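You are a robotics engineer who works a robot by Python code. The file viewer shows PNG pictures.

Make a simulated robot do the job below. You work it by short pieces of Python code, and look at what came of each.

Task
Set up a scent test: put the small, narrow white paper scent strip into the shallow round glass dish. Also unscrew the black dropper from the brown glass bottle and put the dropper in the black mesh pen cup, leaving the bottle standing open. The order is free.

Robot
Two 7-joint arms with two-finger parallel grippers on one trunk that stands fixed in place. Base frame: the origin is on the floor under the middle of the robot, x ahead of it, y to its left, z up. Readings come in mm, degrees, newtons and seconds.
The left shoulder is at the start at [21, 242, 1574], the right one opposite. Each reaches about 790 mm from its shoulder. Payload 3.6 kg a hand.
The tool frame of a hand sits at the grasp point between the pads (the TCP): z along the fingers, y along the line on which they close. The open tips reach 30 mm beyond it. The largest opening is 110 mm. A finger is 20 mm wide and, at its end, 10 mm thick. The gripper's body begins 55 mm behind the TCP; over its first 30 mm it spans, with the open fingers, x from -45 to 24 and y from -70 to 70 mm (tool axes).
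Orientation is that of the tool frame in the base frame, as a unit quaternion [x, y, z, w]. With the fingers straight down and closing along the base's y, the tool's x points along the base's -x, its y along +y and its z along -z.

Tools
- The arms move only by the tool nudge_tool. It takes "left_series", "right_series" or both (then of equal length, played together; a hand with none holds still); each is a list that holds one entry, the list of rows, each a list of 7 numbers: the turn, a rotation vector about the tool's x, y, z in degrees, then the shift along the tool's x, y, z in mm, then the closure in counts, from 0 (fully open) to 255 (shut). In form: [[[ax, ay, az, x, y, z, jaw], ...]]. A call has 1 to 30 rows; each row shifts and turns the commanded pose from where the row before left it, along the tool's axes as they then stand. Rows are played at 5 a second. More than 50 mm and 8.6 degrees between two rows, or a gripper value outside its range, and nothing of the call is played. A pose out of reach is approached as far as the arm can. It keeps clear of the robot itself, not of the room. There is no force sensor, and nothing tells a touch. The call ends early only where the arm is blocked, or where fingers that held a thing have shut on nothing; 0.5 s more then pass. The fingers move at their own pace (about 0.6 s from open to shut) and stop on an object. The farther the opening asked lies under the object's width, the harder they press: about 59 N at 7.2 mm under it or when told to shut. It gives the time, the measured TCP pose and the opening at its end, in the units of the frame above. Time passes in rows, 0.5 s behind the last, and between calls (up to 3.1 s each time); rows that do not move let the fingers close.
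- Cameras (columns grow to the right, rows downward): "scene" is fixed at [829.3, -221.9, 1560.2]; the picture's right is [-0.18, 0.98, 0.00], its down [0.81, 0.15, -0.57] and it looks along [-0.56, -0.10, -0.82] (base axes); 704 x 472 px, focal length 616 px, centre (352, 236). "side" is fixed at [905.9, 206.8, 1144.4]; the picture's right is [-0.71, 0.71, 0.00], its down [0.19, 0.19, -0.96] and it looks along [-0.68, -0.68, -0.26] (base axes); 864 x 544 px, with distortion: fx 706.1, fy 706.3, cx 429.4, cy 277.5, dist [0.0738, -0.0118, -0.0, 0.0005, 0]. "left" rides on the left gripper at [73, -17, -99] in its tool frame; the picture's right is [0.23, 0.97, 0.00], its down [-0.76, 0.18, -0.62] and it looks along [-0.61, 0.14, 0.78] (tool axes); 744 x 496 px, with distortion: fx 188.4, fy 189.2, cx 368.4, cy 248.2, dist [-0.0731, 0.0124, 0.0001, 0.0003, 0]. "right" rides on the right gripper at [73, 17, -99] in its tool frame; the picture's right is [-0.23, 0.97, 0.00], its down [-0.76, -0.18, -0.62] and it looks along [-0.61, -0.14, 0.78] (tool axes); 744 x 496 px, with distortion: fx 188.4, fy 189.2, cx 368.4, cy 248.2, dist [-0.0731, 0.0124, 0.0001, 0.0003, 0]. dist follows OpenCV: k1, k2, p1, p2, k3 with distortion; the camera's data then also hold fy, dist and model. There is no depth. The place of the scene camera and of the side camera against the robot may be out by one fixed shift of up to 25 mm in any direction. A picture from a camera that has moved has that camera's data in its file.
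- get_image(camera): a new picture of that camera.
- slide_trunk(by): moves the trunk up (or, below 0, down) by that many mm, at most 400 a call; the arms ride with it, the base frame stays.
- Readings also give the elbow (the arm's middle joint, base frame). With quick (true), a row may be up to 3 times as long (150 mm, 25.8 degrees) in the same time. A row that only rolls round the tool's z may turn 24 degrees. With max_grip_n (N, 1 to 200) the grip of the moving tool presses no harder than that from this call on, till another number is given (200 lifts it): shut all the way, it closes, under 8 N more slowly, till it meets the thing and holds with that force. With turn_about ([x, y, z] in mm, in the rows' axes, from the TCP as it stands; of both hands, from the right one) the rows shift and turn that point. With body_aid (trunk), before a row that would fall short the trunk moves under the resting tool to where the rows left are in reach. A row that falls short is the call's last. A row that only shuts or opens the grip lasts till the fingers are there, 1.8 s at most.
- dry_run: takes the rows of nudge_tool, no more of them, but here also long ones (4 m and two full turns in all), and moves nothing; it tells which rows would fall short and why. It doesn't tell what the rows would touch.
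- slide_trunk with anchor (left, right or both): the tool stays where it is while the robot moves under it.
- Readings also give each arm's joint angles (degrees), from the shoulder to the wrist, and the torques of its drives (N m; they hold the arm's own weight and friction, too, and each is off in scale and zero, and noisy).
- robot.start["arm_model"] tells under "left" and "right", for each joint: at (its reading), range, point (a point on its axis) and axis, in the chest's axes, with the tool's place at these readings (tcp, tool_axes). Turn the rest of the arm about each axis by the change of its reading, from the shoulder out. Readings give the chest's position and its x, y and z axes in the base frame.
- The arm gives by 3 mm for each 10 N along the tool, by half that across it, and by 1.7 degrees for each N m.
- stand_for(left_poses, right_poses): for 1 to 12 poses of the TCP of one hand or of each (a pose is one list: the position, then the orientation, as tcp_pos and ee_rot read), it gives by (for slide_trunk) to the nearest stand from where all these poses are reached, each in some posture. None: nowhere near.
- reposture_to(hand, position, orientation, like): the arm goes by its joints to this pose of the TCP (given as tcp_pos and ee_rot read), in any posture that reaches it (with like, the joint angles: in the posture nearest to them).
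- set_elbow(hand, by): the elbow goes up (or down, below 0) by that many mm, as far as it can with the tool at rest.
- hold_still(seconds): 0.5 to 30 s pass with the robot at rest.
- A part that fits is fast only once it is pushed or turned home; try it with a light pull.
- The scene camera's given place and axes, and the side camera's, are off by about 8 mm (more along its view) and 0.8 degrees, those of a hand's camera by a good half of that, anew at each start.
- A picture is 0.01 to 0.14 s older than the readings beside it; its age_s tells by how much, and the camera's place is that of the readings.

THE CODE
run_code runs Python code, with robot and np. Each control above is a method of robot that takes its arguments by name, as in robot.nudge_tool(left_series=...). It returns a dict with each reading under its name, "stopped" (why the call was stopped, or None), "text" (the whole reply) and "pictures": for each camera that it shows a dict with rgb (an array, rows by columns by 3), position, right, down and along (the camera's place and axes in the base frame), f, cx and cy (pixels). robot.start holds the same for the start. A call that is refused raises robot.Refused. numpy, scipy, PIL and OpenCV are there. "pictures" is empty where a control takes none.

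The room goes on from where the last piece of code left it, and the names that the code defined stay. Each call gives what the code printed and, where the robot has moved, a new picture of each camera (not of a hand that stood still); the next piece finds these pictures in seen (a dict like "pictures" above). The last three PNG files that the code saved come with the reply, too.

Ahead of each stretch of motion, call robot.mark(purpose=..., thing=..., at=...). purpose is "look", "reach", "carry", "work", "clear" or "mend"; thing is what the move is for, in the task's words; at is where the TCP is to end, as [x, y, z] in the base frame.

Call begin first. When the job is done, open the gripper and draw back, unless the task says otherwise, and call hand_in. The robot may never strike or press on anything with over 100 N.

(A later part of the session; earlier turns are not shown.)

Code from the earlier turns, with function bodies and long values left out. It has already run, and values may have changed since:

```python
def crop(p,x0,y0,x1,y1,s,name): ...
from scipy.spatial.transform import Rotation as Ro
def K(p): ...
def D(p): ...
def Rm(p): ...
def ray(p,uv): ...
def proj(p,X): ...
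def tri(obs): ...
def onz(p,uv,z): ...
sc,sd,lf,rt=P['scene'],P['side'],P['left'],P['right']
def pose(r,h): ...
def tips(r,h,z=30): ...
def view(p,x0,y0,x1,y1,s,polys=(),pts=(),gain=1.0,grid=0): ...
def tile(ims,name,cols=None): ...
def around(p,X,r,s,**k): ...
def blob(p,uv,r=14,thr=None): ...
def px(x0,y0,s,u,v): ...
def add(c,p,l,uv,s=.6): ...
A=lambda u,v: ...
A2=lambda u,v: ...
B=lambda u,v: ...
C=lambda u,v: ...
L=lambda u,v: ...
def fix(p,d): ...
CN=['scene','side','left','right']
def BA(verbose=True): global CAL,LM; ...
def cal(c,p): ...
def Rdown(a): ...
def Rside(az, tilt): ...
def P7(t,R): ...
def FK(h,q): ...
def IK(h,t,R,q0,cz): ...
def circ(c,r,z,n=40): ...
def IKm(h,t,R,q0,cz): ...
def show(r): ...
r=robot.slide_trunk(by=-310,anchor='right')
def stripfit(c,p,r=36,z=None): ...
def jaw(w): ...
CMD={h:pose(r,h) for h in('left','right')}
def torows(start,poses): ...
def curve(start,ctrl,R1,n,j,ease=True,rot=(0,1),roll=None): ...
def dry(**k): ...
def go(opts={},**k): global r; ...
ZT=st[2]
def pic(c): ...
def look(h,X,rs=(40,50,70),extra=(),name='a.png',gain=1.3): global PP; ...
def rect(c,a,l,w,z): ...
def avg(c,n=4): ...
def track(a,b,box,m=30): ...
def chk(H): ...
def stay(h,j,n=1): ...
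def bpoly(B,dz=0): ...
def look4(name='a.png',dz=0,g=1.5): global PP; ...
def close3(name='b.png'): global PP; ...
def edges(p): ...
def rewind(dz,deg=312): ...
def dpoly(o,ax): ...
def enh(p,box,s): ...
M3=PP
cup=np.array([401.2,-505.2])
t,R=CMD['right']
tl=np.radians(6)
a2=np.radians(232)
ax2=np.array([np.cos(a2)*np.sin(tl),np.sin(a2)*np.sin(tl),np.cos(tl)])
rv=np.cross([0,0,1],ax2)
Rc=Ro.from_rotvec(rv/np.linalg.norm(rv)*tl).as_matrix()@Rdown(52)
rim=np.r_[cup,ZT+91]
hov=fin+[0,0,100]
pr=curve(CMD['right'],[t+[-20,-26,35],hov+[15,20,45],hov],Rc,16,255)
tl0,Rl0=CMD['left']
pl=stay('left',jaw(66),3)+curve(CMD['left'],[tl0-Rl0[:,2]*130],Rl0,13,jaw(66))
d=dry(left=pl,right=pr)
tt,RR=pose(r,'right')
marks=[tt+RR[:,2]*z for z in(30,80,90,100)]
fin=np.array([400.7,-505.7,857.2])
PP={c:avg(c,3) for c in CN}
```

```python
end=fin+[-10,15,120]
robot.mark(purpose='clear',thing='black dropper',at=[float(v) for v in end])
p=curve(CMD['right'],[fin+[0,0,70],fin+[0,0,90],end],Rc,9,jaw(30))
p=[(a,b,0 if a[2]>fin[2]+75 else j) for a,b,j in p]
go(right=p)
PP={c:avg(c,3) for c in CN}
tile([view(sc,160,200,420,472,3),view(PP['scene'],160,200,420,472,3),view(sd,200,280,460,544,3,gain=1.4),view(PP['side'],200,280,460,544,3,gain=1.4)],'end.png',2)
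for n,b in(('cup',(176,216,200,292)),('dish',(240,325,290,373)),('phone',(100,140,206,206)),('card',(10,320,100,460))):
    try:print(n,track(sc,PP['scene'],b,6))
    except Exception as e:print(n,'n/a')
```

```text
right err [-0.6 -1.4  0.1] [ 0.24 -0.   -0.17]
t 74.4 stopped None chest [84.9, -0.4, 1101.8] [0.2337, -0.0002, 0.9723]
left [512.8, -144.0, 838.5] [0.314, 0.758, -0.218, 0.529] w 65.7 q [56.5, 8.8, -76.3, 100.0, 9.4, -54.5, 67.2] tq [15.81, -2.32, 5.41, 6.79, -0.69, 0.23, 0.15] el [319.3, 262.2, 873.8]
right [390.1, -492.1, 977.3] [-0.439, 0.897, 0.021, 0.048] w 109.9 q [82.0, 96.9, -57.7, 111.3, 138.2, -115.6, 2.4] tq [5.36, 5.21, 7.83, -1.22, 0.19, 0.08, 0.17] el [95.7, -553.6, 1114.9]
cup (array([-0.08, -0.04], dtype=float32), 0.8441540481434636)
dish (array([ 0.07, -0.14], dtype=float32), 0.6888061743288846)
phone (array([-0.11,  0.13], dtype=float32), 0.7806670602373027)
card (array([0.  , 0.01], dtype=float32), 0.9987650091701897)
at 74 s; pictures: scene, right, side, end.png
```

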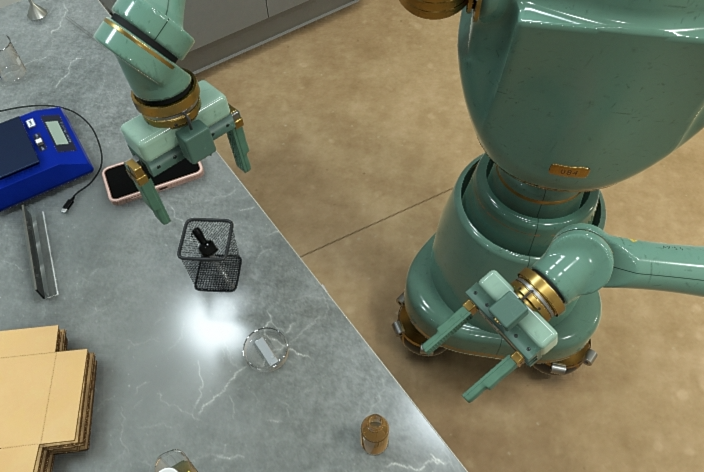

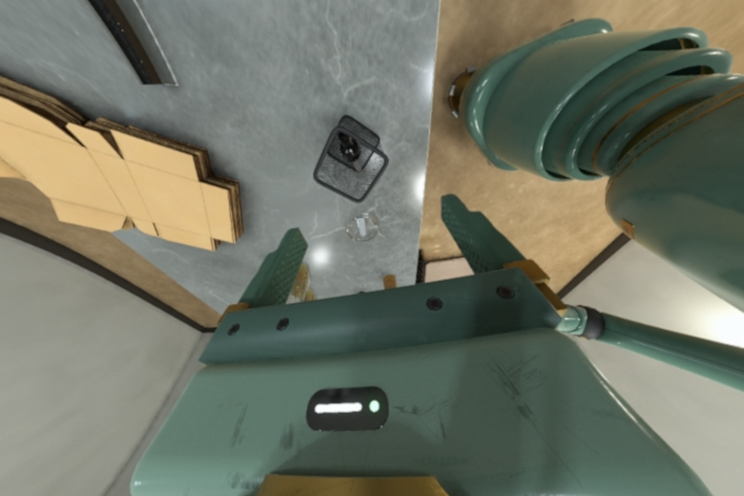

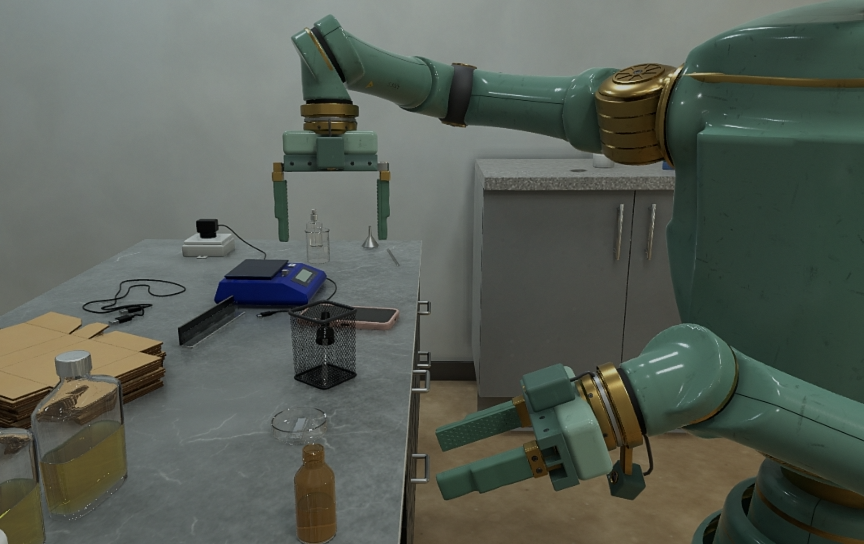

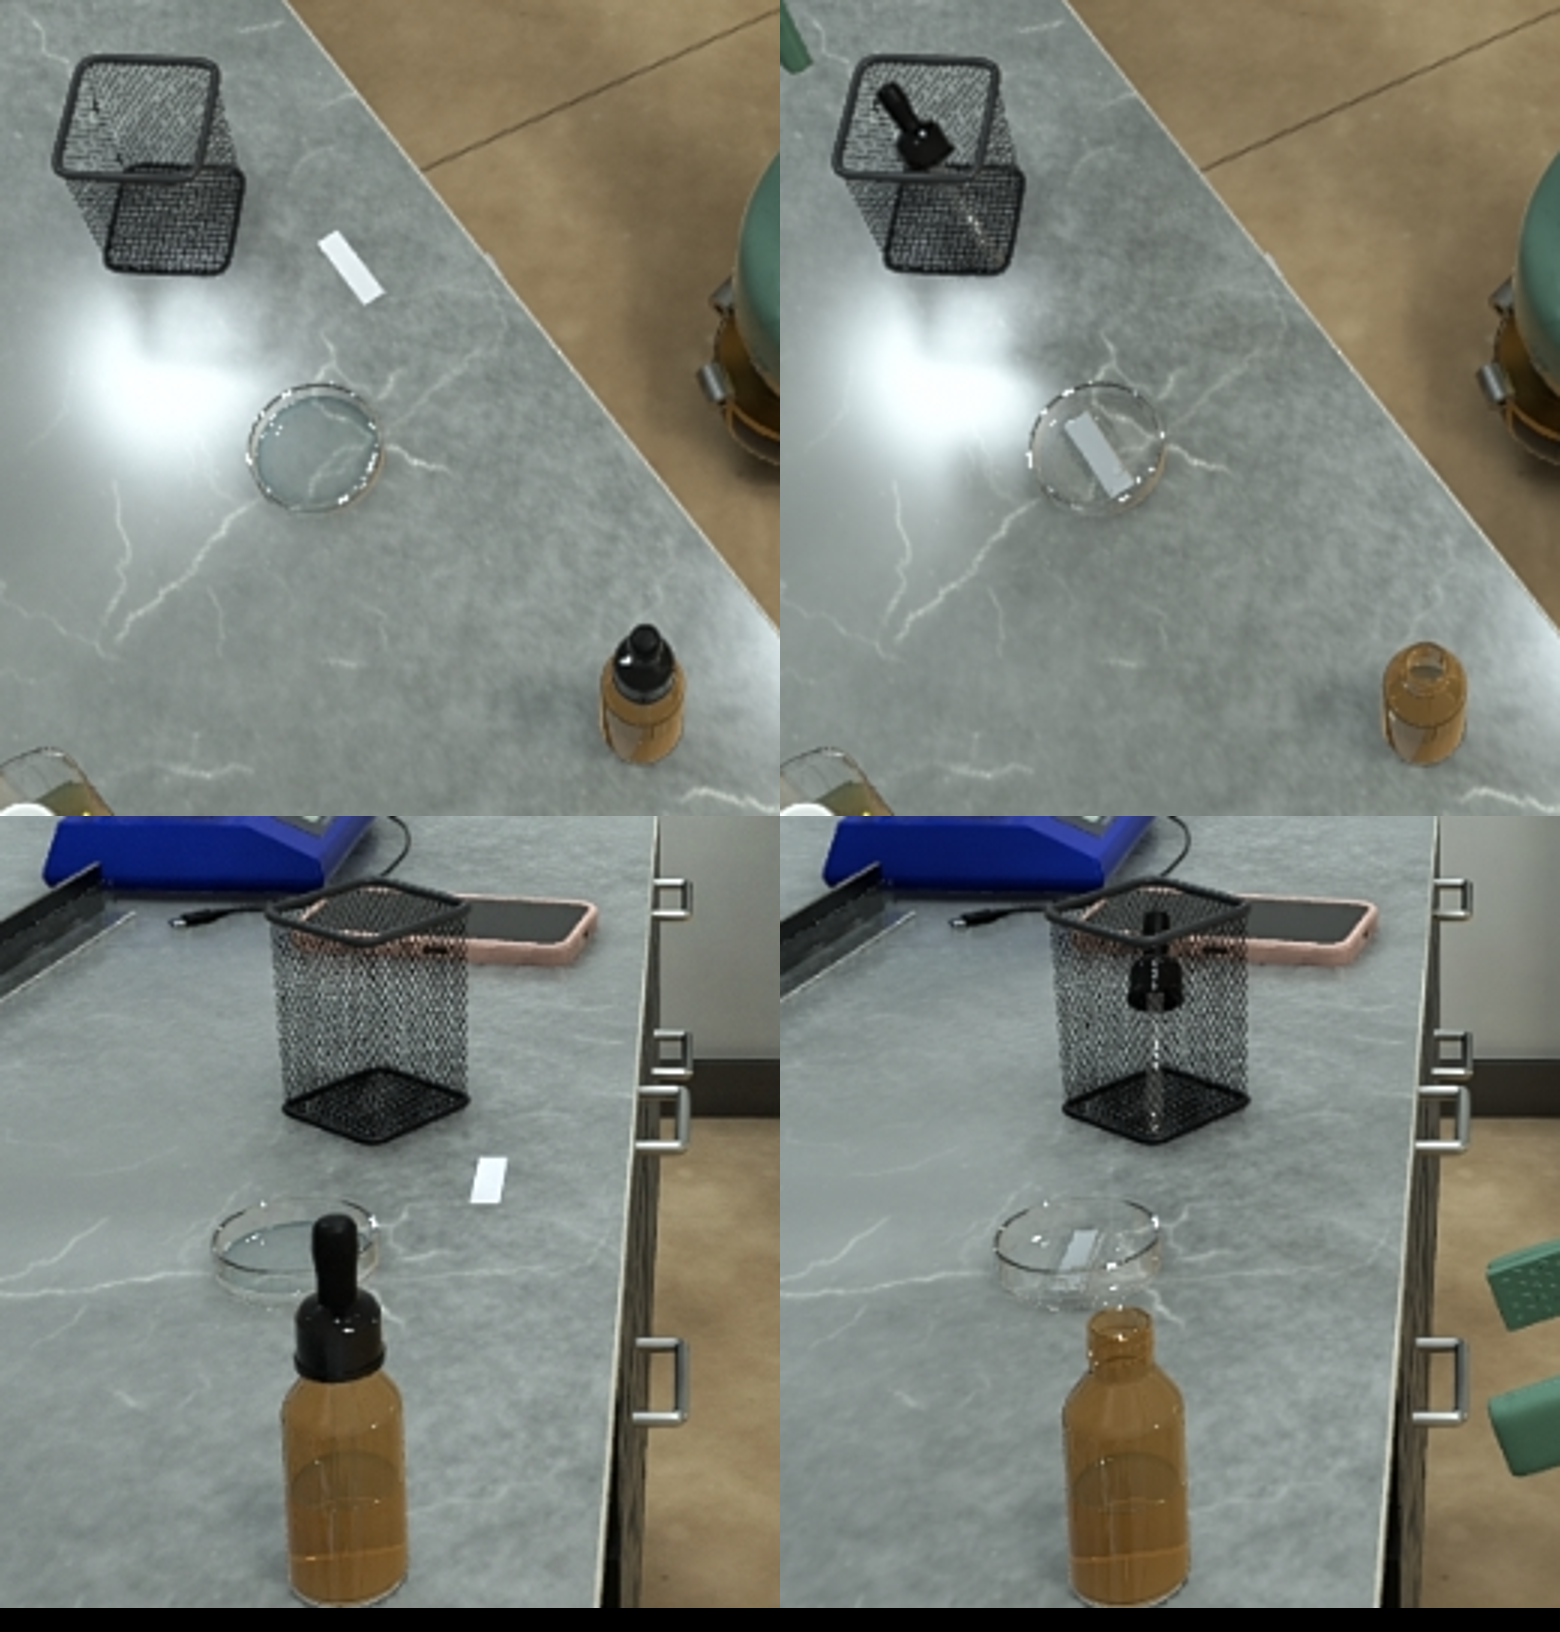

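Request:
hand_in()

```text
Handed in.
```

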